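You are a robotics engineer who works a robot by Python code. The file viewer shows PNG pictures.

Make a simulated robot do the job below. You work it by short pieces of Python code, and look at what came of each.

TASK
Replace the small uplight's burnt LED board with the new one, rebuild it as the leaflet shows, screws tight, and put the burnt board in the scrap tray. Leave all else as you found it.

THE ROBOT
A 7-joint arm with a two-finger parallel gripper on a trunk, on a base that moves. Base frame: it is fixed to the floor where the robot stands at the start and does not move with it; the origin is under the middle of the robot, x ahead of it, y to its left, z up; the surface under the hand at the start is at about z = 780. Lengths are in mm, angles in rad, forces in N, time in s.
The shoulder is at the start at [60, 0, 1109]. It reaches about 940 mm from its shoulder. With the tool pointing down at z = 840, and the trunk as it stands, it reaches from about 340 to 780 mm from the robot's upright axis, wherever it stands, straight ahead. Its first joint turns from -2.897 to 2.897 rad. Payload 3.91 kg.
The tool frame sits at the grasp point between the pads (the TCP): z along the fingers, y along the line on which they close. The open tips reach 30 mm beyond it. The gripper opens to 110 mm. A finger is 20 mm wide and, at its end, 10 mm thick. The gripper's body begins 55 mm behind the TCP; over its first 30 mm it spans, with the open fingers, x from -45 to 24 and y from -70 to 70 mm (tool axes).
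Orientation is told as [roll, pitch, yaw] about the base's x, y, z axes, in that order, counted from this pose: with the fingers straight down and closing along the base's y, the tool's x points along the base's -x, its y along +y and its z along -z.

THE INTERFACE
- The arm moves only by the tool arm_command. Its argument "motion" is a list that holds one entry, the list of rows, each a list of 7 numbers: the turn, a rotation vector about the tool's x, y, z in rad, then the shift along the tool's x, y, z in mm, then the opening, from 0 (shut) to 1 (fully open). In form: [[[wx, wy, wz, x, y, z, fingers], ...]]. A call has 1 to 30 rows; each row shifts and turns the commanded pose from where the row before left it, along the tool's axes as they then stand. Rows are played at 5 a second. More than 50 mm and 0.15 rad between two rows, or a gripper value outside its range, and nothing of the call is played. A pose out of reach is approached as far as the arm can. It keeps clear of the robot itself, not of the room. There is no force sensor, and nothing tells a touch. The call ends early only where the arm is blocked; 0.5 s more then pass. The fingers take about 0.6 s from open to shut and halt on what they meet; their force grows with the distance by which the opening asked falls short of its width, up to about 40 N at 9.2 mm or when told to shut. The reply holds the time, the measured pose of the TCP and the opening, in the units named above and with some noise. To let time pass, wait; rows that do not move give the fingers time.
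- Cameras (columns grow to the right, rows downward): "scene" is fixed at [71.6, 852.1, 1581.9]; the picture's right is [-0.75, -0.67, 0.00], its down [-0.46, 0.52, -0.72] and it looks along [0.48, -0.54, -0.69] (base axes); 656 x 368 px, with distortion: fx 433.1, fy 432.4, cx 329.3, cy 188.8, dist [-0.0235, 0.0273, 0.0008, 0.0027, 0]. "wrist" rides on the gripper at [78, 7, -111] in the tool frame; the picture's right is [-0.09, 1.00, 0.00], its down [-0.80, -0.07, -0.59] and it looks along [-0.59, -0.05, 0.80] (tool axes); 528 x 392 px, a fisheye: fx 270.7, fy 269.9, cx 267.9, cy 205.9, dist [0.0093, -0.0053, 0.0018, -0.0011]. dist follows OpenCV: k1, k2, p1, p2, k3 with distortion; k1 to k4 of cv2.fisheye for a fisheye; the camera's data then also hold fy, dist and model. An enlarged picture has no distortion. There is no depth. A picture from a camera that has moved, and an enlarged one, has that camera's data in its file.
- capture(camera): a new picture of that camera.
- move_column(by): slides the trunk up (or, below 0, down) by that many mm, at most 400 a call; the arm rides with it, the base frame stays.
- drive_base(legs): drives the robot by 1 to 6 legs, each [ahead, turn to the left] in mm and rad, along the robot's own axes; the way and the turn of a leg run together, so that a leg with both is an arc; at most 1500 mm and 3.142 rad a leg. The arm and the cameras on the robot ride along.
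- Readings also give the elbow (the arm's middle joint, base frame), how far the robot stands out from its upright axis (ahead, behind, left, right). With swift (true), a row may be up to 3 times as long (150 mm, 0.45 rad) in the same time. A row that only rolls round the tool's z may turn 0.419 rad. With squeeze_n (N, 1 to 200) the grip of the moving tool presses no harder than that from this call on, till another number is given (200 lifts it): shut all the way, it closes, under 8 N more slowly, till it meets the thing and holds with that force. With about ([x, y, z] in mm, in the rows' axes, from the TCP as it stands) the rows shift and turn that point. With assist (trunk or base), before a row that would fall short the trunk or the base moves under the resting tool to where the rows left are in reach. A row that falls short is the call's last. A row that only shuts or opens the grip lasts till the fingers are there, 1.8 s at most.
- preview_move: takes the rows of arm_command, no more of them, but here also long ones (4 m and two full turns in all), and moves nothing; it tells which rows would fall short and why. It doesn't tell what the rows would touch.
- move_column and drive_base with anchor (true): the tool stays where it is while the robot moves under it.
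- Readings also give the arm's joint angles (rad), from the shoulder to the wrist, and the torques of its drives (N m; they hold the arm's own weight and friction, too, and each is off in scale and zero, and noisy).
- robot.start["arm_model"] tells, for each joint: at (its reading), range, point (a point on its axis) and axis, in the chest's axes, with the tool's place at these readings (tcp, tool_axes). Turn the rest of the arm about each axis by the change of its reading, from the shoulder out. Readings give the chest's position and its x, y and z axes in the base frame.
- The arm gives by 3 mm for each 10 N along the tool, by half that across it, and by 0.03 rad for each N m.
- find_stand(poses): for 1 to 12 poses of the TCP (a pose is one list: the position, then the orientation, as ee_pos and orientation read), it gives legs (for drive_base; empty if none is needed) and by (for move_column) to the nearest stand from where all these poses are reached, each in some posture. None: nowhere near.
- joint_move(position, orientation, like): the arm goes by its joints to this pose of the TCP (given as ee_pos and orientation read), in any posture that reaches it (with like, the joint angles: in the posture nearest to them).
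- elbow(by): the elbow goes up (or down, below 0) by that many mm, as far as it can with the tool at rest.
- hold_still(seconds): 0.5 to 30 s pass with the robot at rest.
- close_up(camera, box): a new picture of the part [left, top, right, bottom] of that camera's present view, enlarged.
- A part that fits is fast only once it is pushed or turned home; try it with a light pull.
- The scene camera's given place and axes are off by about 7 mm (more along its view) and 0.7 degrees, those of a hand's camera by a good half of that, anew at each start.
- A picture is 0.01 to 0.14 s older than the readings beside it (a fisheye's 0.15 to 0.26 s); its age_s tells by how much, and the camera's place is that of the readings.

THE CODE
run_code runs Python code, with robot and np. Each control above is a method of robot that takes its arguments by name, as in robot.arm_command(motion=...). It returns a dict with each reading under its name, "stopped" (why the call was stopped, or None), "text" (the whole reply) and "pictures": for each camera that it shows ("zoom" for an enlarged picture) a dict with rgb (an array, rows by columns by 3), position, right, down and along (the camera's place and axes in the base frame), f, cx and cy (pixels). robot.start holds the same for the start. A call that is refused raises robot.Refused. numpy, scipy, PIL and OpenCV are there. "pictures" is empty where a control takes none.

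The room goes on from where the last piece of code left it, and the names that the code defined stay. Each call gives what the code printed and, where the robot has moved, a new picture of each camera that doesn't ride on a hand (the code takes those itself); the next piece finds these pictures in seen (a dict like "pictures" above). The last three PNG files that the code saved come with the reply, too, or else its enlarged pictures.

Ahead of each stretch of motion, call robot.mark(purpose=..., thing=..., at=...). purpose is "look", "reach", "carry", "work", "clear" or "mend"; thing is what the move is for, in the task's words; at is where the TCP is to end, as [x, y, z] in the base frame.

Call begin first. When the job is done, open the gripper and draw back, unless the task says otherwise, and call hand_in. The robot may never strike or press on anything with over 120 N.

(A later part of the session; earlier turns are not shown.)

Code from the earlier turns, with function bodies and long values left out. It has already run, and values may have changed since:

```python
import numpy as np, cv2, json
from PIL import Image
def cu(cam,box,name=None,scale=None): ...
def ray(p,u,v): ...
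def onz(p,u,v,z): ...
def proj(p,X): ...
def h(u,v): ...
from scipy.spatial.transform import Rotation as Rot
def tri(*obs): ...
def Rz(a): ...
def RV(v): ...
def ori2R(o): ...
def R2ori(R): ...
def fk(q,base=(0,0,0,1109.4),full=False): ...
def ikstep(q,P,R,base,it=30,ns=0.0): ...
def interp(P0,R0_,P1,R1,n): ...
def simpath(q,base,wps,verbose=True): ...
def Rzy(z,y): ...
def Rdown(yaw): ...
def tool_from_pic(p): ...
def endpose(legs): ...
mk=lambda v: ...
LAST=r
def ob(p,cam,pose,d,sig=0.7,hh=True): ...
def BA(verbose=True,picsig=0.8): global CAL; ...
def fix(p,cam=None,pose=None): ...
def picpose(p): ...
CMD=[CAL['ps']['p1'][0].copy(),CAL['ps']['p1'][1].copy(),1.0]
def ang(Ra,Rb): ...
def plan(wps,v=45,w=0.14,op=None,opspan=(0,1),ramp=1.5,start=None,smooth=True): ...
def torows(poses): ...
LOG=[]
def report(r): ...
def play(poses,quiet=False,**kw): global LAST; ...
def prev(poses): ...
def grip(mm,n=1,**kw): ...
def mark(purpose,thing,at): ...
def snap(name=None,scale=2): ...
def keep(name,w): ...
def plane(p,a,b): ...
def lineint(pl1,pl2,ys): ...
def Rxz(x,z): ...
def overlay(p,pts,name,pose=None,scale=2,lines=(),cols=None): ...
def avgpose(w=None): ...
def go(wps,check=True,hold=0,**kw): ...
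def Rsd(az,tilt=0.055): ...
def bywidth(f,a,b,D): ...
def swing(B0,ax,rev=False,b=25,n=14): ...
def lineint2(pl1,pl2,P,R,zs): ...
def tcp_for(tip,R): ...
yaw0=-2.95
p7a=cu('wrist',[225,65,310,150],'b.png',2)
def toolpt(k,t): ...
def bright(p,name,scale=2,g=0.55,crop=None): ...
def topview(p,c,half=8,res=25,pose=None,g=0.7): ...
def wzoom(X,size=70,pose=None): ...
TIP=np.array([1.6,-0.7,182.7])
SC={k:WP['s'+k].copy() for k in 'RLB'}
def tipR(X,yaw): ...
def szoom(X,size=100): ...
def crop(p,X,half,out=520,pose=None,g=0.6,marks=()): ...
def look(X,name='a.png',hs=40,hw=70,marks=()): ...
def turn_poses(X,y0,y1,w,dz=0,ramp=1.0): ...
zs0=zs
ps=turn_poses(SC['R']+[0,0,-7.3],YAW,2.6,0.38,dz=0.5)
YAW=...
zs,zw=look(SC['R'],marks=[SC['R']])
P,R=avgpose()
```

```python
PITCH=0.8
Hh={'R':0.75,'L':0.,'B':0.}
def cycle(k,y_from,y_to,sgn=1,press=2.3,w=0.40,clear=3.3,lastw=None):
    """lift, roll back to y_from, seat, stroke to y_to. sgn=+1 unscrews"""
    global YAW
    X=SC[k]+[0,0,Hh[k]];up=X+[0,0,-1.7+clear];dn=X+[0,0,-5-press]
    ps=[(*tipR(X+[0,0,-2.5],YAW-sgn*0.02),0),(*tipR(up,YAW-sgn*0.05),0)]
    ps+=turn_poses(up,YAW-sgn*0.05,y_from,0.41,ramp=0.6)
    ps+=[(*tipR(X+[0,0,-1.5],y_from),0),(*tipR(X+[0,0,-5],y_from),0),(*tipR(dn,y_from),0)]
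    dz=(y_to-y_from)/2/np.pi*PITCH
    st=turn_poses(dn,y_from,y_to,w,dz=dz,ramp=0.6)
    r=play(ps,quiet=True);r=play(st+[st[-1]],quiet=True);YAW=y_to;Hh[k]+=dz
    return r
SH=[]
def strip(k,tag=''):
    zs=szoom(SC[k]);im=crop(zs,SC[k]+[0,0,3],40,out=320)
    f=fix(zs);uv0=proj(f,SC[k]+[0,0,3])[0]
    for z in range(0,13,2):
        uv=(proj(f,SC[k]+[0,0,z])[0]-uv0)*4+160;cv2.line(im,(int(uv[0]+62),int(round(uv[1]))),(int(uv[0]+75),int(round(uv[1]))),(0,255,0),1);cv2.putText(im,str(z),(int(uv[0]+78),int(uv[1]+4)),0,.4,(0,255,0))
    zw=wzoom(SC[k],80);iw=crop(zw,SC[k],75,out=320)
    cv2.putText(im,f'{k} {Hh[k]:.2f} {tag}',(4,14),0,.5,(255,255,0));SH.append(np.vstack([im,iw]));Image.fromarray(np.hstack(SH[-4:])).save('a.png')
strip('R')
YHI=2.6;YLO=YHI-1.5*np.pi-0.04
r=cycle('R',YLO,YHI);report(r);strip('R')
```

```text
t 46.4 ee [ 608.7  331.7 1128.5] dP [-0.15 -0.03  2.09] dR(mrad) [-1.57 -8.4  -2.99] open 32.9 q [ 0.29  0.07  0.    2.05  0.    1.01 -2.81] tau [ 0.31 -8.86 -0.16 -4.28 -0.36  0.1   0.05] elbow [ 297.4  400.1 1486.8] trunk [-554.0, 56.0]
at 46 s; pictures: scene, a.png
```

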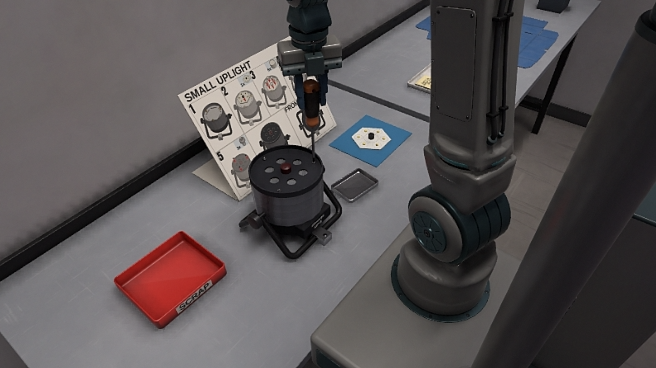

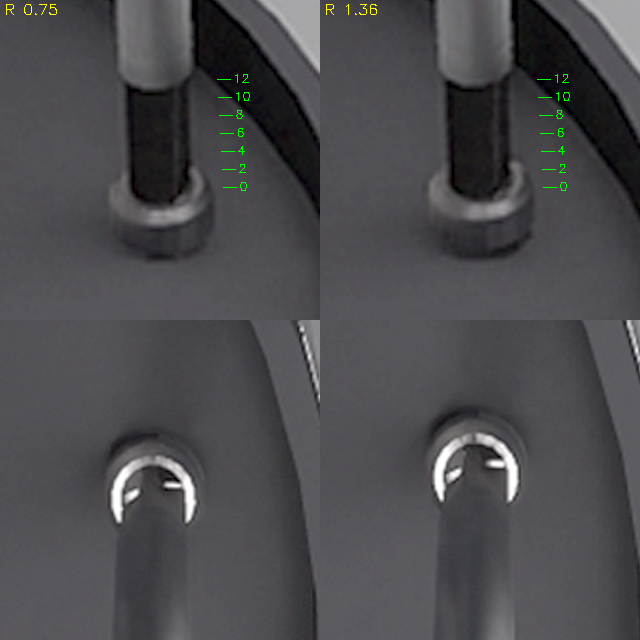

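```python
zq=cu('wrist',[225,65,310,150])
Image.fromarray(np.hstack([(255*(z['rgb']/255.)**.6).astype(np.uint8) for z in (p7a,zq)])).resize((1584,792),Image.LANCZOS).save('b.png')
zs=szoom(SC['R']);Image.fromarray(np.hstack([crop(zs0,SC['R'],30,g=.5),crop(zs,SC['R'],30,g=.5)])).save('c.png')
P,R=avgpose();print('tip by readings',P+R@TIP-SC['R'], 1000*Rot.from_matrix(R@CMD[1].T).as_rotvec())
for r_,c_ in LOG[-3:]: print(r_['clock'],np.array(r_['ee_pos'])-c_[0],1000*Rot.from_matrix(ori2R(r_['orientation'])@c_[1].T).as_rotvec())
```

```text
tip by readings [ 1.05  0.04 -2.94] [-0.87 -6.78 -1.94]
39.6 [-0.35 -0.13  1.74] [ 2.57 -1.55 -2.  ]
43.4 [-0.18  0.02  0.79] [ 1.12 -1.94 -1.61]
46.4 [-0.15 -0.03  2.09] [-1.57 -8.4  -2.99]
at 46 s; pictures: b.png, c.png
```

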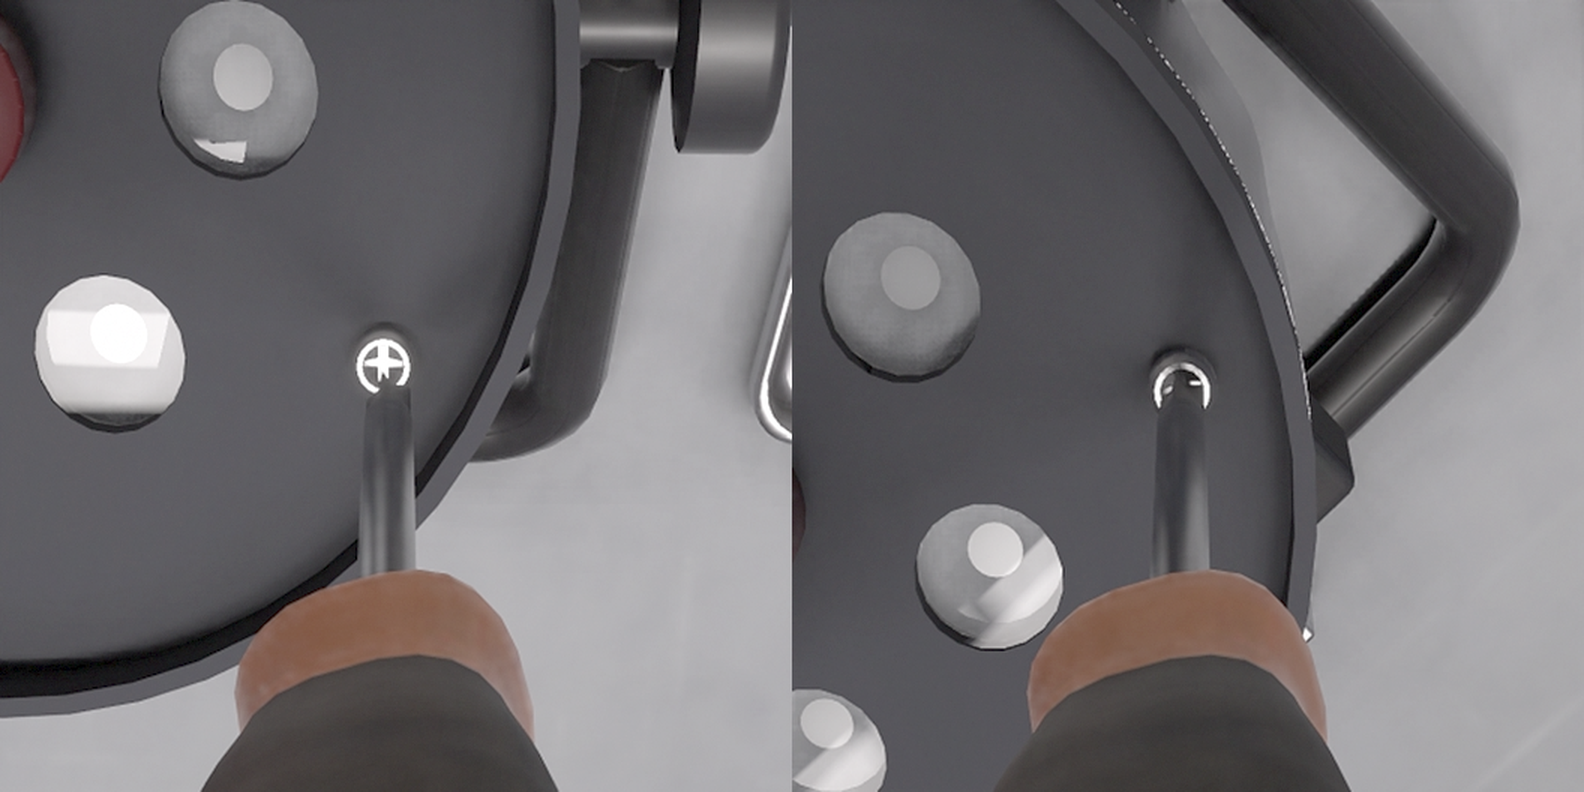

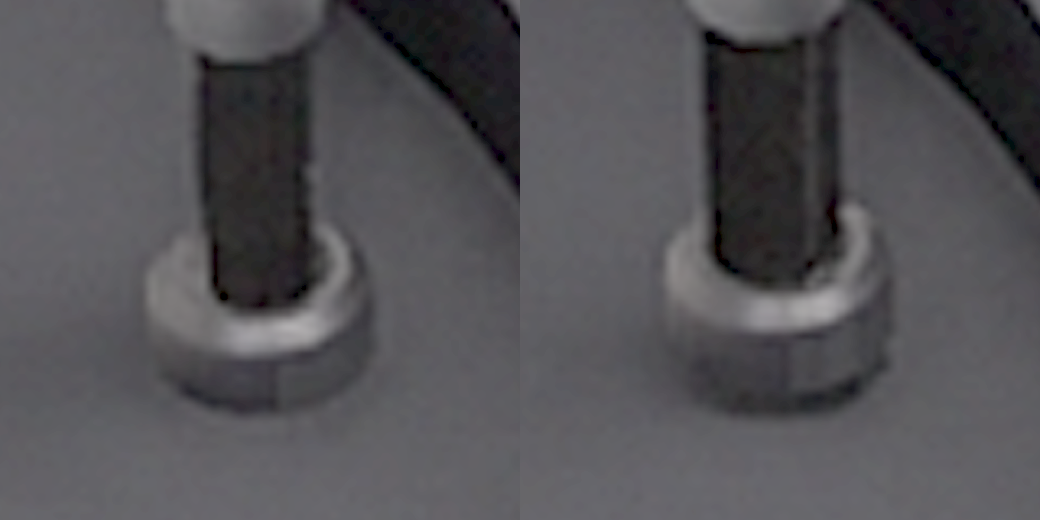

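```python
from scipy.ndimage import map_coordinates, gaussian_filter1d
def shaft_end(k,zs=None):
    zs=zs or szoom(SC[k]);f=fix(zs);g=zs['rgb'].astype(float).mean(2)
    zz=np.arange(6,26,0.05);rt=np.cross(SC[k]-f['position'],[0,0,1]);rt/=np.linalg.norm(rt);pr=0
    for a in np.linspace(-1,1,7):
        uv=proj(f,SC[k]+rt*a+np.outer(zz,[0,0,1]));pr=pr+map_coordinates(g,[uv[:,1],uv[:,0]],order=3)
    d=gaussian_filter1d(pr/7,6,order=1);i=d.argmax();return zz[i],d[i]*20
print(shaft_end('R',zs0),shaft_end('R'))
E0={'R':shaft_end('R')[0]-Hh['R']}
def run_out(k,n):
    for i in range(n):
        h0=Hh[k];r=cycle(k,YLO,YHI);e,c=shaft_end(k);m=e-E0[k]
        print(k,'expected %.2f measured %.2f (edge %.0f)'%(Hh[k],m,c),'dz',round(r['ee_pos'][2]-CMD[0][2],1),'tau7',r['joint torques'][6],'t',r['clock']);strip(k,'%.2f'%m)
        if abs(m-Hh[k])>0.3: return False
    return True
run_out('R',4)
```

```text
(np.float64(10.299999999999985), np.float64(36.936687092659845)) (np.float64(11.299999999999981), np.float64(38.90114872739964))
R expected 1.96 measured 1.91 (edge 44) dz 1.0 tau7 0.02 t 53.2
R expected 2.57 measured 2.71 (edge 48) dz 2.2 tau7 0.02 t 60.0
R expected 3.17 measured 3.16 (edge 47) dz 2.5 tau7 0.05 t 67.1
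R expected 3.78 measured 3.86 (edge 45) dz 1.0 tau7 0.03 t 73.7
at 74 s; pictures: scene, a.png
```

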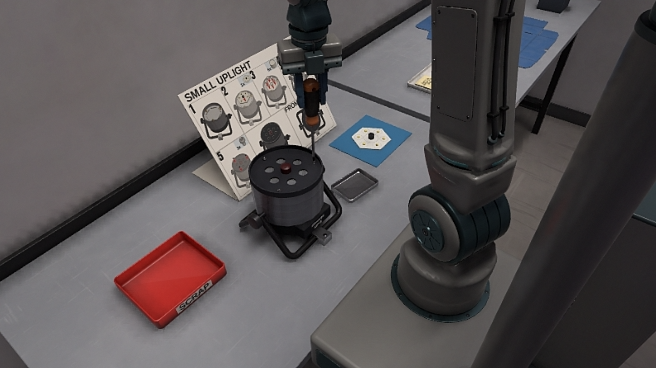

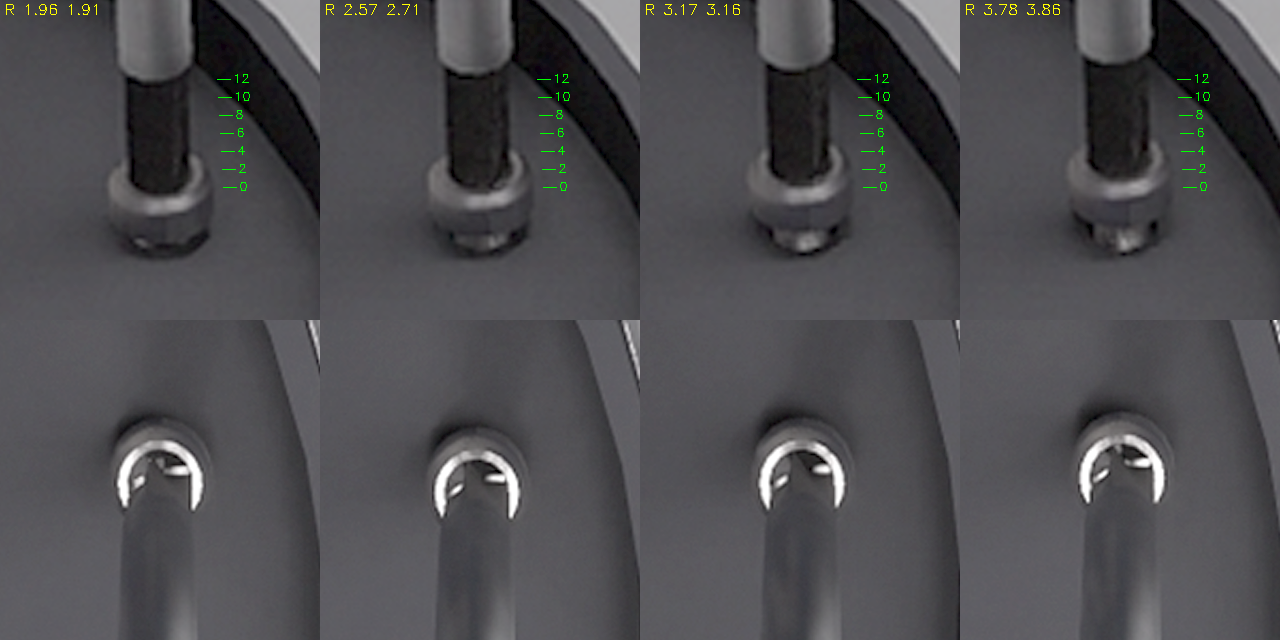

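```python
run_out('R',3)
```

```text
R expected 4.38 measured 3.81 (edge 45) dz 1.8 tau7 0.04 t 80.6
at 81 s; pictures: scene, a.png
```

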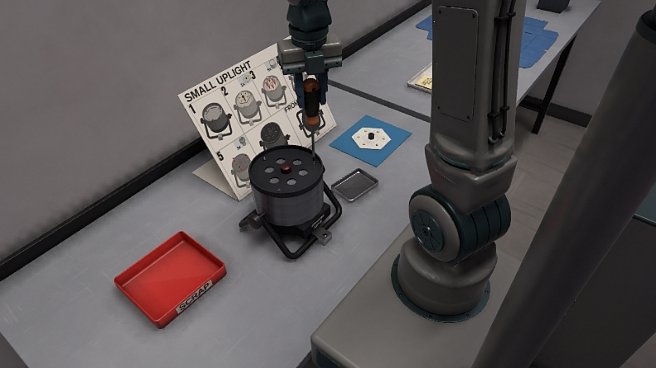

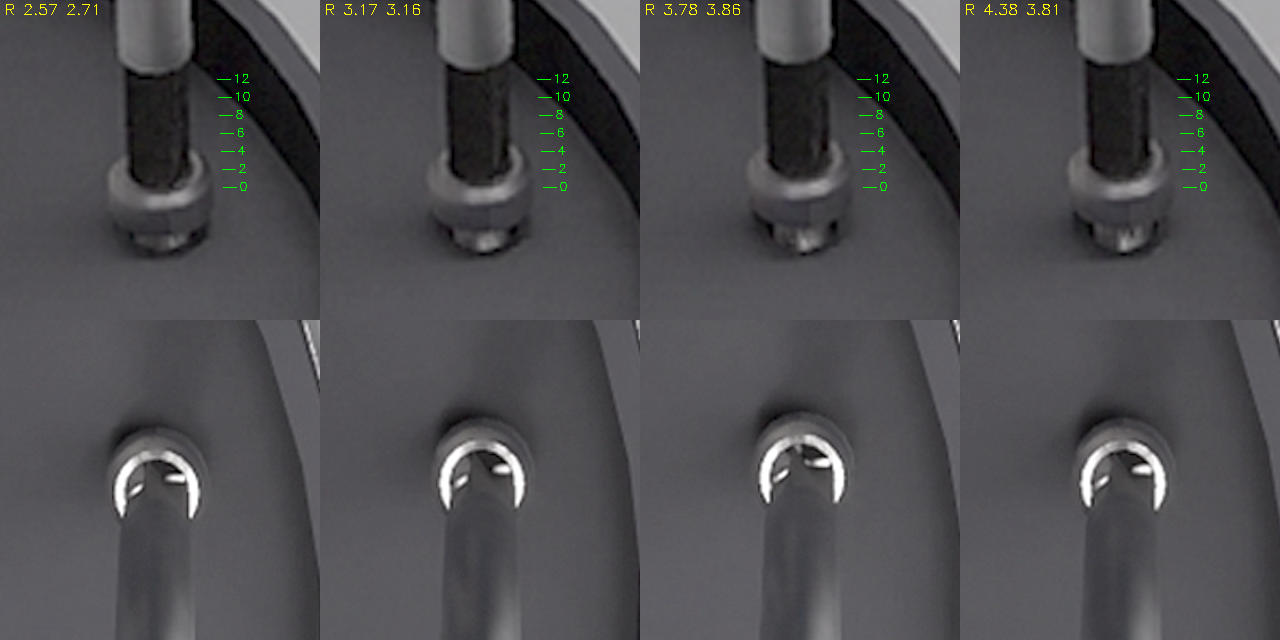

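```python
Hh['R']=3.85
t=tipR(SC['R']+[0,0,24],YAW)
mark('clear','first screw',t[0])
r=go([t],v=10,hold=2)
zs=szoom(SC['R']);zw=wzoom(SC['R'],80)
Image.fromarray(np.hstack([crop(zs,SC['R']+[0,0,10],70,g=.55),crop(zw,SC['R'],90)])).save('a.png')
```

```text
t 82.1 ee [ 606.7  333.8 1151.1] dP [-2.15  2.07 -5.26] dR(mrad) [-1.88  4.63 -1.99] open 32.9 q [ 0.34  0.05  0.06  2.01 -0.01  1.09 -2.81] tau [ -0.24 -10.27  -0.02  -6.8   -0.03  -0.12   0.08] elbow [ 286.5  400.6 1488.6] trunk [-554.0, 56.0]
at 82 s; pictures: scene, a.png
```

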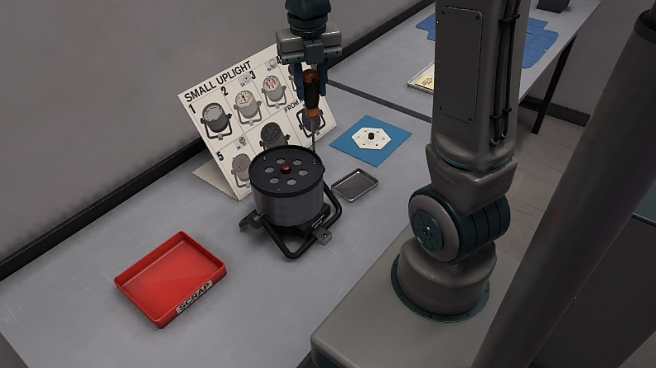

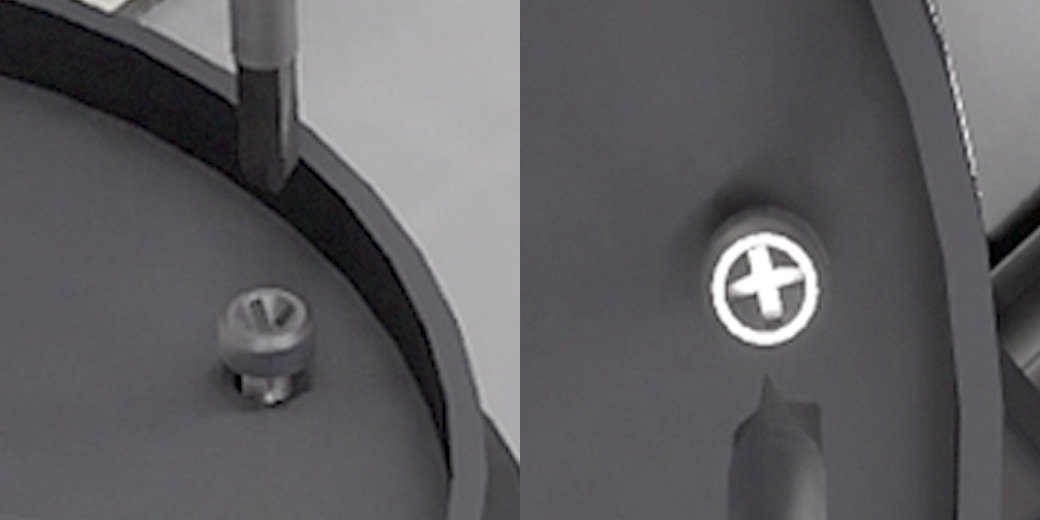

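```python
print(LAST['text'])
r=robot.hold_still(seconds=0.6);LAST=r;report(r)
P,R=avgpose();print(P-CMD[0],1000*Rot.from_matrix(R@CMD[1].T).as_rotvec())
for r_,c_ in LOG[-16:]: print(r_['clock'],np.array(r_['ee_pos'])-c_[0],1000*Rot.from_matrix(ori2R(r_['orientation'])@c_[1].T).as_rotvec(),r_['joint torques'],r_['chest position'])
```

```text
clock: 82.1
ee_pos: [606.7, 333.8, 1151.1]
orientation: [0.004, -0.003, 2.598]
opening: 32.9
joint angles: [0.342, 0.051, 0.059, 2.009, -0.005, 1.086, -2.805]
joint torques: [-0.24, -10.27, -0.02, -6.8, -0.03, -0.12, 0.08]
elbow: [286.5, 400.6, 1488.6]
joints allow a turn about the tool's z of: [5.76, -0.175]
trunk travel left (down, up): [-554.0, 56.0]
robot x, y, heading: [175.2, 410.2, 0.076]
stands out: [513.0, 258.0, 258.0, 258.0]
chest position: [172.9, 410.4, 1109.2]
chest axes: [[0.9972, 0.0743, 0.0], [-0.0743, 0.9972, -0.0001], [0.0, 0.0001, 1.0]]
t 82.7 ee [ 606.8  333.7 1150.8] dP [-2.05  1.97 -5.56] dR(mrad) [-1.88  4.63 -1.99] open 32.9 q [ 0.34  0.05  0.06  2.01 -0.01  1.09 -2.81] tau [ -0.3  -10.77   0.21  -6.77  -0.03  -0.06   0.05] elbow [ 286.5  400.6 1488.6] trunk [-554.0, 56.0] 
[-1.53  2.16 -4.82] [-1.14  4.26 -1.7 ]
33.7 [-0.31  0.1   0.74] [0.12 0.99 1.81] [-0.35, -9.25, -0.52, -5.82, -0.07, -0.13, 0.12] [173.0, 409.6, 1109.0]
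36.7 [-0.08 -0.23  2.64] [ 0.64 -3.1   1.  ] [-0.05, -7.72, 0.03, -4.31, -0.27, 0.09, 0.07] [173.2, 409.3, 1108.9]
39.6 [-0.35 -0.13  1.74] [ 2.57 -1.55 -2.  ] [-0.01, -9.04, 0.22, -4.13, -0.02, -0.24, 0.01] [173.3, 409.4, 1108.9]
43.4 [-0.18  0.02  0.79] [ 1.12 -1.94 -1.61] [-0.22, -8.44, -0.39, -5.17, -0.04, -0.05, 0.1] [173.4, 409.4, 1109.0]
46.4 [-0.15 -0.03  2.09] [-1.57 -8.4  -2.99] [0.31, -8.86, -0.16, -4.28, -0.36, 0.1, 0.05] [173.4, 409.4, 1108.9]
50.3 [-0.18  0.52  2.09] [-1.36 -3.89 -0.61] [0.06, -8.48, -0.32, -4.93, -0.05, 0.15, 0.0] [173.3, 409.5, 1109.0]
53.2 [-1.55  0.97  0.98] [-0.21 -8.06 -6.99] [-0.21, -7.63, 0.06, -3.7, -0.36, -0.16, 0.02] [173.1, 409.4, 1108.9]
57.1 [0.92 0.62 1.68] [-0.55 -0.83 -5.61] [-0.09, -7.43, -0.3, -3.5, 0.1, -0.11, -0.01] [173.3, 409.5, 1109.1]
60.0 [-0.75  0.47  2.18] [-0.72 -8.91 -5.98] [-0.41, -7.62, 0.0, -3.31, -0.14, 0.0, 0.02] [173.2, 409.4, 1108.9]
63.8 [-0.78  0.02  0.18] [ 0.6  -6.38  0.38] [0.38, -7.72, -0.87, -3.5, -0.22, -0.1, -0.01] [173.2, 409.5, 1109.1]
67.1 [0.35 1.17 2.47] [ 1.89 -4.63  2.01] [0.24, -6.36, -0.25, -2.78, -0.06, 0.2, 0.05] [173.3, 409.5, 1108.9]
70.8 [-1.18  1.32  2.27] [-4.12 -8.06 -3.62] [-0.53, -7.53, -0.04, -3.64, 0.17, 0.21, 0.05] [173.0, 409.4, 1109.1]
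73.7 [0.15 1.57 0.97] [-1.91 -7.02 -4.99] [0.19, -6.79, 0.03, -2.04, -0.09, 0.23, 0.03] [173.5, 409.6, 1108.9]
77.5 [-0.98  1.32  1.07] [ -3.54 -10.84  -0.63] [-1.05, -6.21, 0.28, -2.59, 0.02, 0.33, 0.11] [173.1, 409.4, 1109.2]
80.6 [-0.35  1.37  1.76] [-1.91 -7.03 -3.99] [0.13, -5.06, -0.1, -2.06, -0.25, 0.42, 0.04] [173.1, 409.5, 1108.9]
82.1 [-2.15  2.07 -5.26] [-1.88  4.63 -1.99] [-0.24, -10.27, -0.02, -6.8, -0.03, -0.12, 0.08] [172.9, 410.4, 1109.2]
at 83 s; pictures: scene
```

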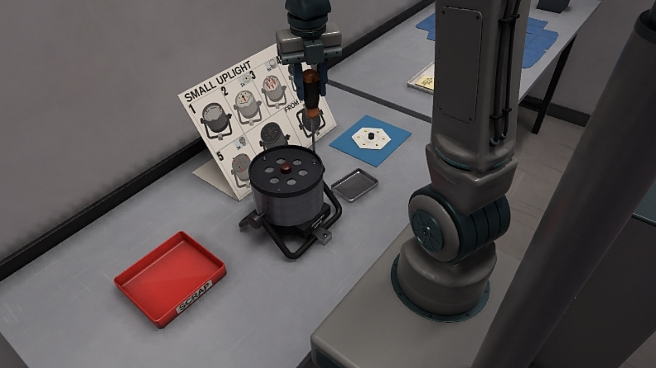

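```python
_play=play;_CMD=list(CMD);_Y=YAW;_H=dict(Hh);ROWS=[]
def play(poses,quiet=False,**kw):
    ROWS.extend(torows(poses));CMD[:]=[np.array(poses[-1][0]),poses[-1][1],poses[-1][2]]
CMD[:]=[*tipR(SC['R']+[0,0,-7.5],yaw0-0.31),0];st0=list(CMD);YAW=yaw0-0.31
play(turn_poses(SC['R']+[0,0,-7.5],YAW,YAW+1.57,0.145));YAW+=1.57
play(turn_poses(SC['R']+[0,0,-7.3],YAW,2.6,0.38,dz=0.5));YAW=2.6;Hh['R']=0.75
for i in range(6): cycle('R',YLO,YHI)
end=list(CMD)
for dp,dr in ((9,9),(1,3),(1,4),(2,3),(1,2),(0,3)):
  for mode in ('before','after','mid'):
    P,R=st0[0].copy(),st0[1].copy()
    for row in ROWS:
        wv=np.round(row[:3],dr);d=np.round(row[3:6],dp)
        P=P+R@({'before':np.eye(3),'after':RV(wv),'mid':RV(wv/2)}[mode])@d;R=R@RV(wv)
    print(dp,dr,mode,P-end[0],1000*Rot.from_matrix(R@end[1].T).as_rotvec())
play=_play;CMD[:]=_CMD;YAW=_Y;Hh.update(_H)
```

```text
9 9 before [-0. -0. -0.] [0. 0. 0.]
9 9 after [-9.94 -7.52 -0.  ] [0. 0. 0.]
9 9 mid [-5.11 -3.81 -0.  ] [0. 0. 0.]
1 3 before [-2.25  1.3  -4.18] [0. 0. 2.]
1 3 after [-12.28  -6.06  -4.18] [0. 0. 2.]
1 3 mid [-7.44 -2.4  -4.18] [0. 0. 2.]
1 4 before [-2.22  1.31 -4.18] [ 0.   0.  -3.7]
1 4 after [-12.28  -5.99  -4.18] [ 0.   0.  -3.7]
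1 4 mid [-7.43 -2.35 -4.18] [ 0.   0.  -3.7]
2 3 before [ 0.21 -0.03  0.01] [0. 0. 2.]
2 3 after [-9.78 -7.66  0.01] [0. 0. 2.]
2 3 mid [-4.92 -3.9   0.01] [0. 0. 2.]
1 2 before [-2.15 -0.22 -4.18] [  0.   0. 480.]
1 2 after [-10.23  -9.34  -4.18] [  0.   0. 480.]
1 2 mid [-6.36 -4.84 -4.18] [  0.   0. 480.]
0 3 before [8.2  5.7  1.42] [0. 0. 2.]
0 3 after [-13.61   0.49   1.42] [0. 0. 2.]
0 3 mid [-2.75  3.17  1.42] [0. 0. 2.]
at 83 s; pictures: none, as the robot has not moved
```

```python
ACT=[CMD[0]+np.array([-2.25,1.3,-4.18])+np.array([0.3,0.4,-0.4]),RV([0,0.001,-0.002])@CMD[1]]
CMD[0]=ACT[0].copy();CMD[1]=ACT[1].copy()
def torows(poses,ret=False):
    P,R=ACT;rows=[]
    for p,r_,o in poses:
        wv=np.round(Rot.from_matrix(R.T@r_).as_rotvec(),3);d=np.round(R.T@(p-P),1)
        if abs(wv[2])>0.148 and np.hypot(wv[0],wv[1])<0.006: wv[:2]=0
        rows.append([float(a)+0.0 for a in (*wv,*d,round(min(1,max(0,o)),3))]);P=P+R@d;R=R@RV(wv)
    return (rows,[P,R]) if ret else rows
def play(poses,quiet=False,**kw):
    global LAST
    for i in range(0,len(poses),30):
        part=poses[i:i+30];rows,new=torows(part,True);r=robot.arm_command(motion=[rows],**kw);LAST=r;ACT[:]=new
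        CMD[:]=[np.array(part[-1][0]),part[-1][1],part[-1][2]];LOG.append((r,list(CMD)))
        if r['stopped']:
            report(r);print(r['text']);raise RuntimeError('stopped')
    if not quiet: report(r)
    return r
BIAS=np.array([0.2,0.0,-0.3])
YAW=-3.26+np.pi/2
t=tipR(SC['L']+[0,0,1.5],YAW)
mid=[tipR((SC['R']*2+SC['L'])/3+[0,0,21],2.6-1.6),tipR((SC['R']+SC['L']*4)/5+[0,0,19],2.6-3.3),tipR(SC['L']+[0,0,12],YAW)]
ps=plan(mid+[t],v=20,w=0.40)
print(np.array(torows(ps)))
mark('reach','second screw',t[0])
try:
    r=play(ps+[ps[-1]]*2)
    zs,zw=look(SC['L'],marks=[SC['L']]);P,R=avgpose();print('tip by readings',P+R@TIP-SC['L'])
except robot.Refused as e: print('refused',e)
```

```text
[[ 0.    0.    0.15 -1.4  -2.7  -0.3   0.  ]
 [ 0.    0.    0.34 -4.3  -5.8  -0.5   0.  ]
 [ 0.    0.    0.39 -7.6  -4.8  -0.4   0.  ]
 [ 0.    0.    0.39 -9.4  -1.5  -0.2   0.  ]
 [ 0.    0.    0.39 -9.7   2.4  -0.1   0.  ]
 [ 0.    0.    0.39 -9.    7.1   0.2   0.  ]
 [ 0.    0.    0.39 -5.8  11.1   0.4   0.  ]
 [ 0.    0.    0.39 -0.8  12.3   0.5   0.  ]
 [ 0.    0.    0.39  3.6  10.6   0.8   0.  ]
 [ 0.    0.    0.39  7.5   7.9   1.1   0.  ]
 [ 0.    0.    0.39  9.2   3.8   2.7   0.  ]
 [ 0.    0.    0.28  2.7  -0.1   6.3   0.  ]
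 [-0.    0.    0.    0.    0.    7.5   0.  ]]
refused row 2 steps farther than a row can; nothing moved
at 83 s; pictures: scene
```

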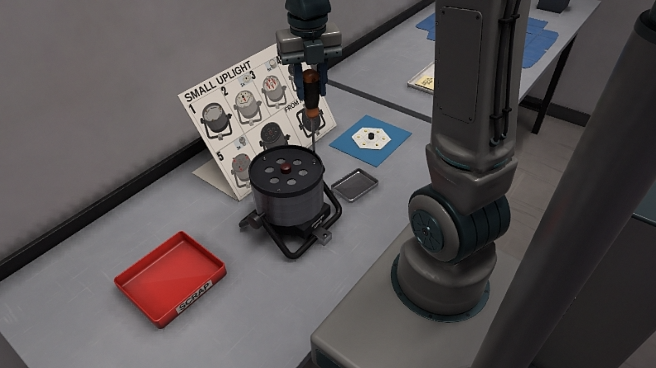

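```python
ps1=plan(mid,v=20,w=0.40)
r=play(ps1,swift=True,quiet=True)
r=go([t],v=7,ramp=0.5,hold=2)
zs,zw=look(SC['L'],marks=[SC['L']]);P,R=avgpose();print('tip by readings',P+R@TIP-SC['L'])
```

```text
t 86.8 ee [ 601.5  442.2 1133.7] dP [ 0.5  -0.63 -0.07] dR(mrad) [-2.22 -1.75  2.21] open 32.9 q [ 0.08  0.03  0.09  2.08 -0.01  1.03  1.77] tau [ -0.29 -10.74   0.01  -6.95   0.01   0.08   0.02] elbow [ 282.6  414.6 1489.3] trunk [-554.0, 56.0] 
tip by readings [ 0.35 -1.72  2.22]
at 87 s; pictures: scene, a.png
```

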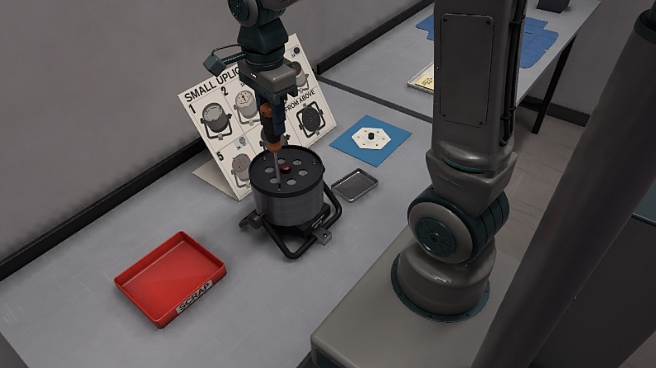

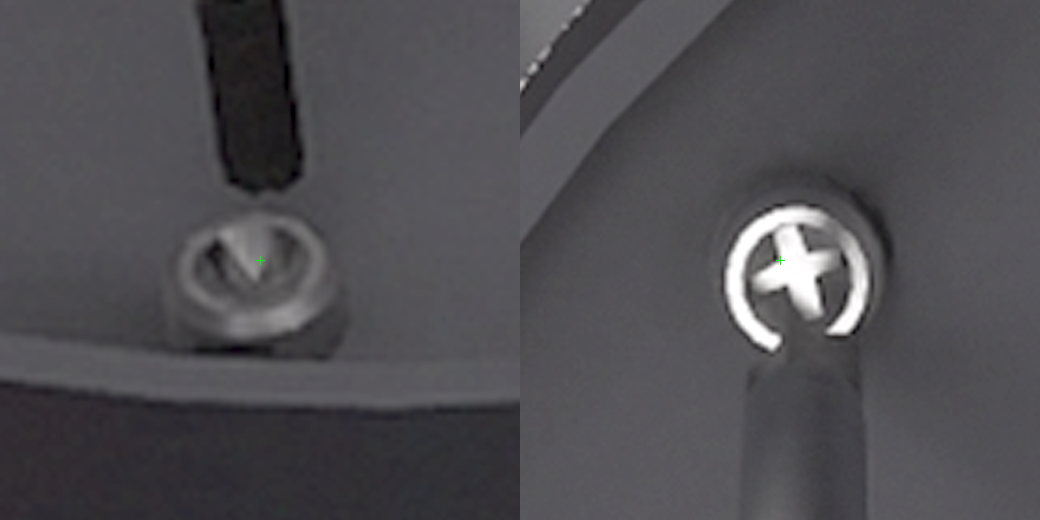

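```python
BIAS=np.array([0.45,-1.4,0.0])
mark('work','second screw',tipR(SC['L']+[0,0,-7],YAW)[0])
r=play([(*tipR(SC['L']+[0,0,z],YAW),0) for z in (0.5,-2,-5,-7,-7,-7)])
zs,zw=look(SC['L'],marks=[SC['L']]);P,R=avgpose();print('tip by readings',P+R@TIP-SC['L'],shaft_end('L'))
```

```text
t 88.1 ee [ 601.2  444.9 1127.8] dP [0.45 0.67 2.83] dR(mrad) [-0.23 -1.99  4.2 ] open 32.9 q [ 0.08  0.04  0.09  2.09 -0.01  1.    1.77] tau [-0.66 -8.67  0.03 -4.77 -0.13 -0.3   0.1 ] elbow [ 288.4  417.8 1484.9] trunk [-554.0, 56.0] 
tip by readings [ 0.43  1.24 -4.38] (np.float64(10.199999999999985), np.float64(35.97761148390875))
at 88 s; pictures: scene, a.png
```

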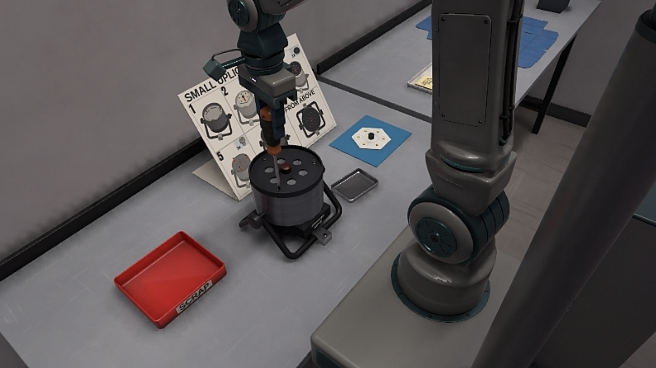

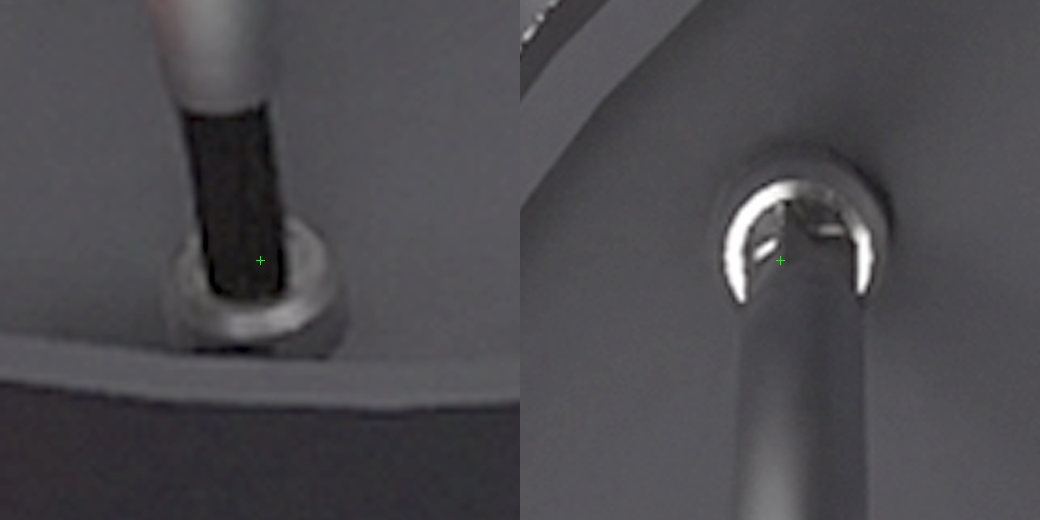

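```python
def first_stroke(k,y1,press=2.4):
    global YAW
    dn=SC[k]+[0,0,-5-press];ys=[YAW+a for a in (0.08,0.2,0.35,0.55,0.85)]
    ps=[(*tipR(dn,y),0) for y in ys]+turn_poses(dn,ys[-1],y1,0.40,dz=(y1-YAW)/2/np.pi*PITCH,ramp=0)
    r=play(ps+[ps[-1]],quiet=True);Hh[k]+=(y1-YAW)/2/np.pi*PITCH;YAW=y1;return r
BIAS=np.array([0.45,-0.6,0.0]);E0['L']=10.0
YHI=2.9;YLO=YHI-1.5*np.pi-0.04
r=first_stroke('L',YHI);report(r);e,c=shaft_end('L');print(Hh,e-E0['L'],c);strip('L','%.2f'%(e-E0['L']))
if abs(e-E0['L']-Hh['L'])<0.35: run_out('L',3)
```

```text
t 91.5 ee [ 598.4  444.5 1126.7] dP [-0.12 -0.31  1.54] dR(mrad) [ 4.85 -5.33 -5.99] open 32.9 q [ 0.18  0.04  0.2   2.1  -0.    1.   -2.81] tau [ 0.44 -8.52 -0.25 -4.71 -0.48 -0.02  0.  ] elbow [ 283.6  415.9 1487.2] trunk [-554.0, 56.0] 
{'R': 3.85, 'L': 0.5843155595568603, 'B': 0.0} 0.6499999999999844 34.40348717689461
L expected 1.19 measured 1.30 (edge 41) dz 2.4 tau7 0.06 t 98.5
L expected 1.79 measured 1.80 (edge 49) dz 2.6 tau7 0.01 t 105.4
L expected 2.40 measured 2.45 (edge 54) dz 2.2 tau7 0.06 t 112.3
at 113 s; pictures: scene, a.png
```

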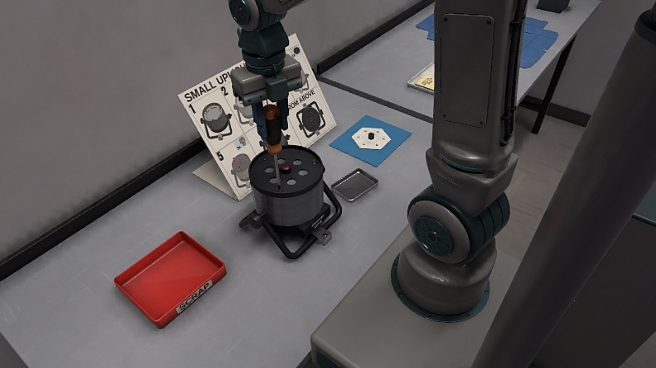

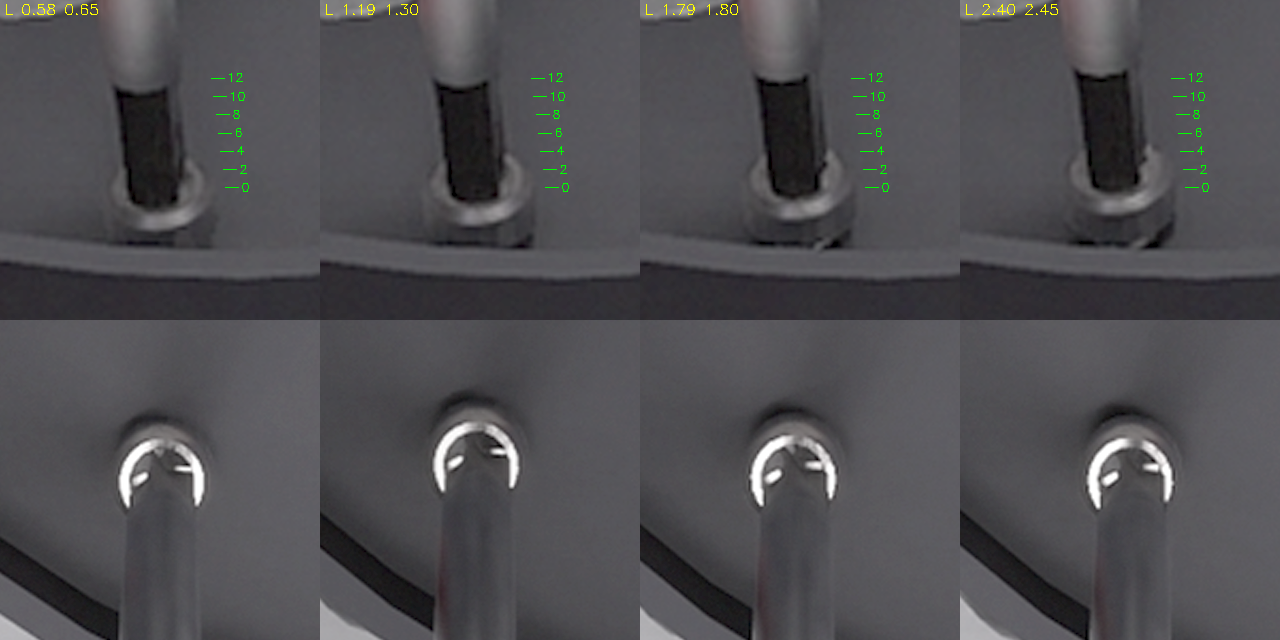

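```python
run_out('L',3)
```

```text
L expected 3.00 measured 3.10 (edge 58) dz 3.3 tau7 0.03 t 119.6
L expected 3.61 measured 3.65 (edge 62) dz 2.1 tau7 0.03 t 126.8
L expected 4.21 measured 4.00 (edge 67) dz 1.5 tau7 0.04 t 133.8
at 134 s; pictures: scene, a.png
```

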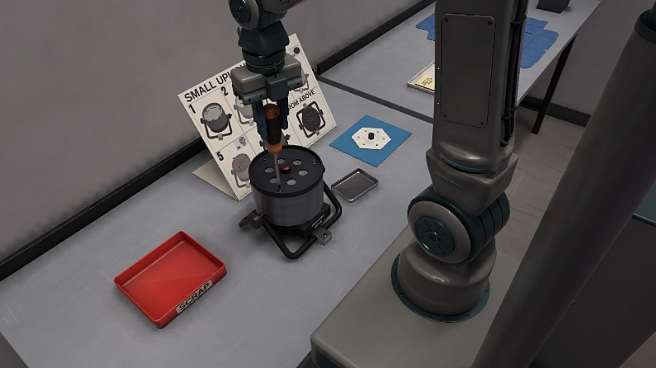

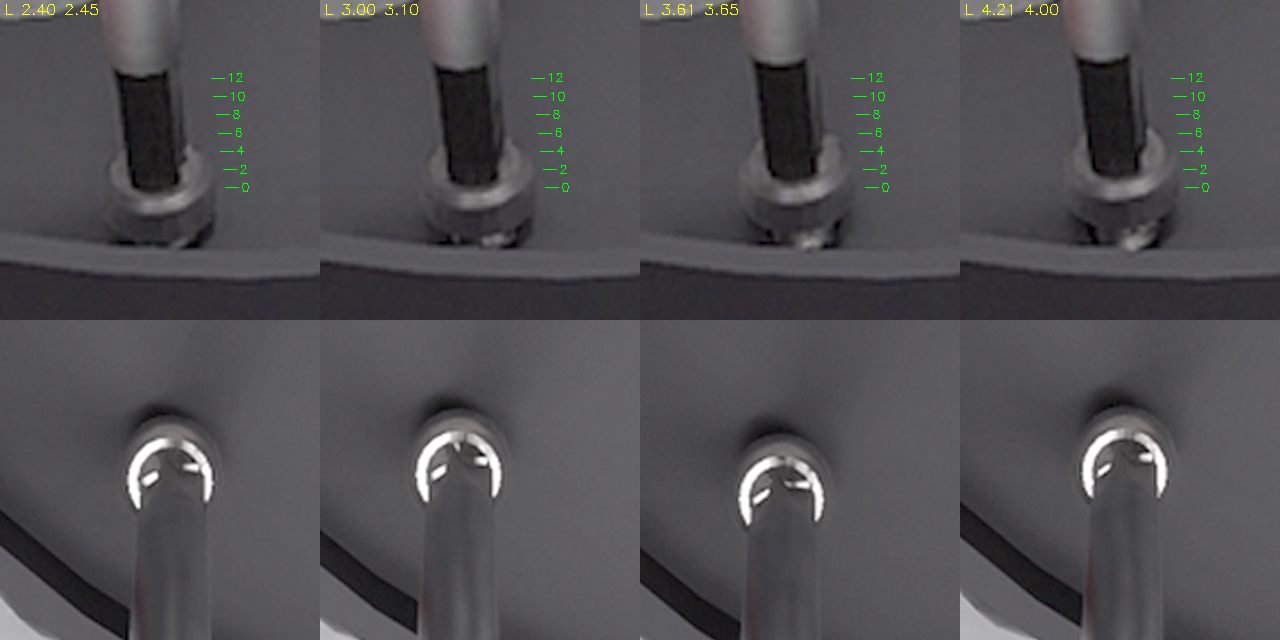

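```python
Hh['L']=3.95
def transit(k0,k1,y1,hover=1.5):
    global YAW
    A=SC[k0];B=SC[k1];y0=YAW
    r=play([(*tipR(A+[0,0,Hh[k0]+z],y0),0) for z in (-2,4)],quiet=True)
    mid=[tipR(A*0.93+B*0.07+[0,0,17],y0+(y1-y0)*0.1),tipR((A*2+B)/3+[0,0,21],y0+(y1-y0)*0.37),tipR((A+B*4)/5+[0,0,20],y0+(y1-y0)*0.77),tipR(B+[0,0,12+Hh[k1]],y1)]
    r=play(plan(mid,v=20,w=0.40),swift=True,quiet=True);YAW=y1
    r=go([tipR(B+[0,0,Hh[k1]+hover],y1)],v=7,ramp=0.5,hold=2)
    zs,zw=look(B+[0,0,Hh[k1]],marks=[B+[0,0,Hh[k1]]]);P,R=avgpose();print('tip by readings',P+R@TIP-B)
BIAS=np.array([0.0,0.2,0.0])
mark('reach','third screw',tipR(SC['B'],-1.69)[0])
transit('L','B',-3.26+np.pi/2)
zz=cu('scene',[240,140,340,200]);bright(zz,'b.png')
```

```text
t 138.8 ee [ 705.8  394.7 1133. ] dP [ 1.04  0.05 -0.45] dR(mrad) [-0.35 -2.98  2.2 ] open 32.9 q [-0.03  0.29 -0.17  1.76  0.06  1.1   1.59] tau [ -0.42 -15.68  -0.49  -7.03  -0.03   0.1    0.06] elbow [ 375.3  422.2 1465.7] trunk [-555.0, 55.0] 
tip by readings [ 2.44 -0.63  2.15]
at 139 s; pictures: scene, a.png, b.png
```

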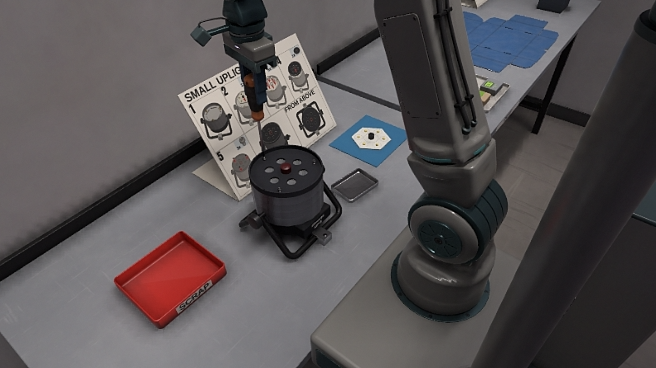

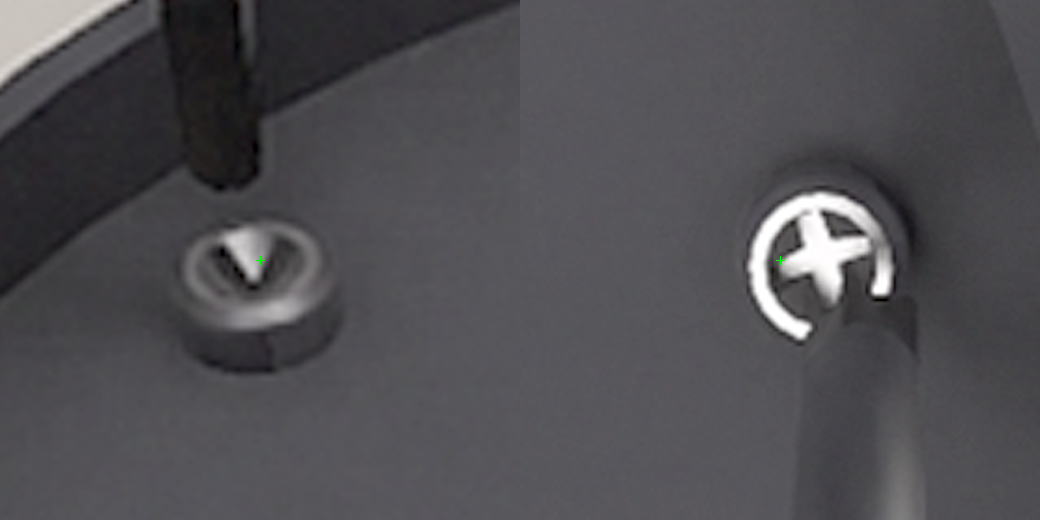

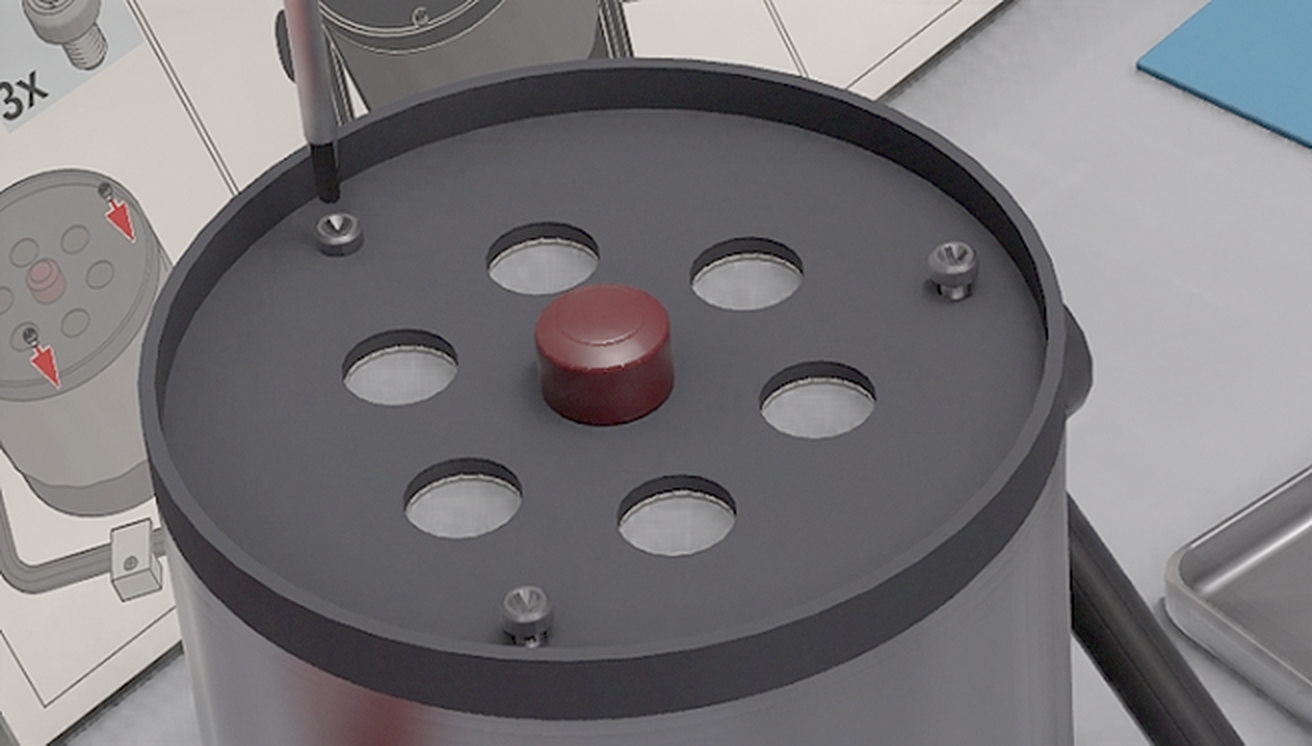

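```python
BIAS=np.array([1.6,-0.2,0.0])
mark('work','third screw',tipR(SC['B']+[0,0,-7],YAW)[0])
r=play([(*tipR(SC['B']+[0,0,z],YAW),0) for z in (0.8,-2,-5,-7,-7,-7)])
zs,zw=look(SC['B'],marks=[SC['B']]);P,R=avgpose();e=shaft_end('B');print('tip by readings',P+R@TIP-SC['B'],e)
if e[0]<10.7:
    E0['B']=10.05;YHI=2.8;YLO=YHI-1.5*np.pi-0.04
    r=first_stroke('B',YHI);report(r);e,c=shaft_end('B');print(Hh,e-E0['B'],c);strip('B','%.2f'%(e-E0['B']))
    if abs(e-E0['B']-Hh['B'])<0.35:
        E0['B']=e-Hh['B'];run_out('B',3)
```

```text
t 140.1 ee [ 703.3  394.9 1125.7] dP [ 0.14 -0.15  0.75] dR(mrad) [ 1.4 -5.2  2.2] open 32.9 q [-0.03  0.29 -0.17  1.77  0.06  1.08  1.59] tau [ -0.67 -13.41  -0.8   -6.14  -0.23   0.05   0.09] elbow [ 375.3  422.2 1465.7] trunk [-555.0, 55.0] 
tip by readings [-0.36  0.04 -4.92] (np.float64(10.399999999999984), np.float64(42.10386459040461))
t 143.6 ee [ 701.2  398.2 1127.1] dP [0.29 1.6  1.98] dR(mrad) [ 4.61 -7.99  5.02] open 32.9 q [ 0.58  0.32  0.57  1.78 -0.19  1.09 -2.68] tau [  0.75 -11.84   0.95  -4.8   -0.46   0.12   0.04] elbow [ 373.2  358.2 1457.9] trunk [-555.0, 55.0] 
{'R': 3.85, 'L': 3.95, 'B': 0.5715831641095086} 0.8999999999999808 37.749956788924585
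B expected 1.18 measured 1.22 (edge 41) dz 2.1 tau7 0.03 t 150.5
B expected 1.78 measured 1.87 (edge 35) dz 1.3 tau7 0.07 t 157.7
B expected 2.39 measured 2.52 (edge 40) dz 2.4 tau7 0.04 t 164.6
at 165 s; pictures: scene, a.png
```

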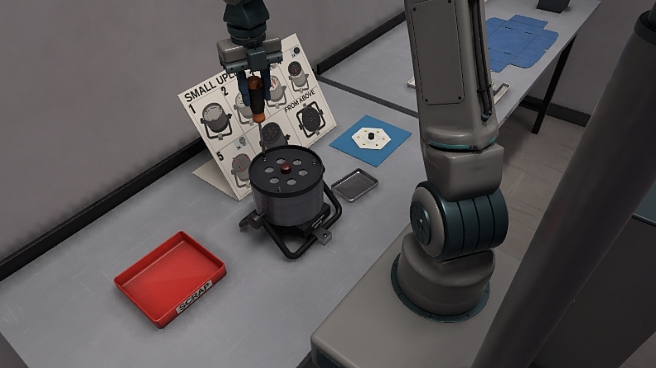

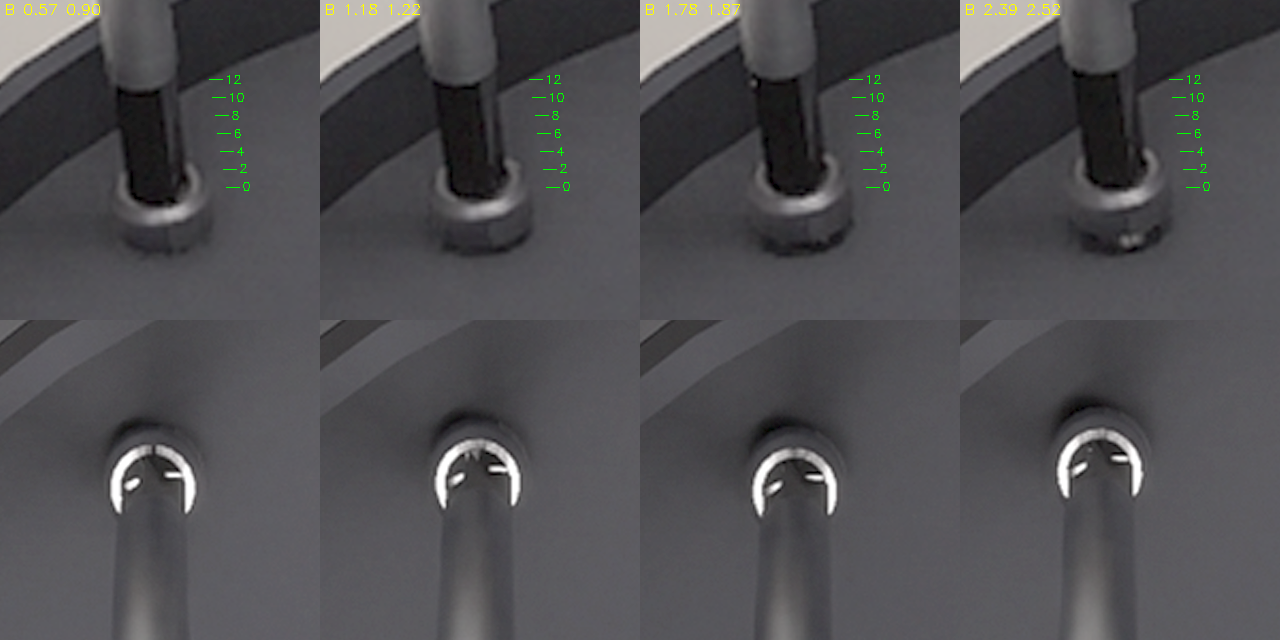

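```python
run_out('B',3)
```

```text
B expected 2.99 measured 3.02 (edge 44) dz 2.8 tau7 0.02 t 171.5
B expected 3.60 measured 3.57 (edge 36) dz 2.4 tau7 0.03 t 178.4
B expected 4.20 measured 4.02 (edge 50) dz 2.6 tau7 0.04 t 185.2
at 185 s; pictures: scene, a.png
```

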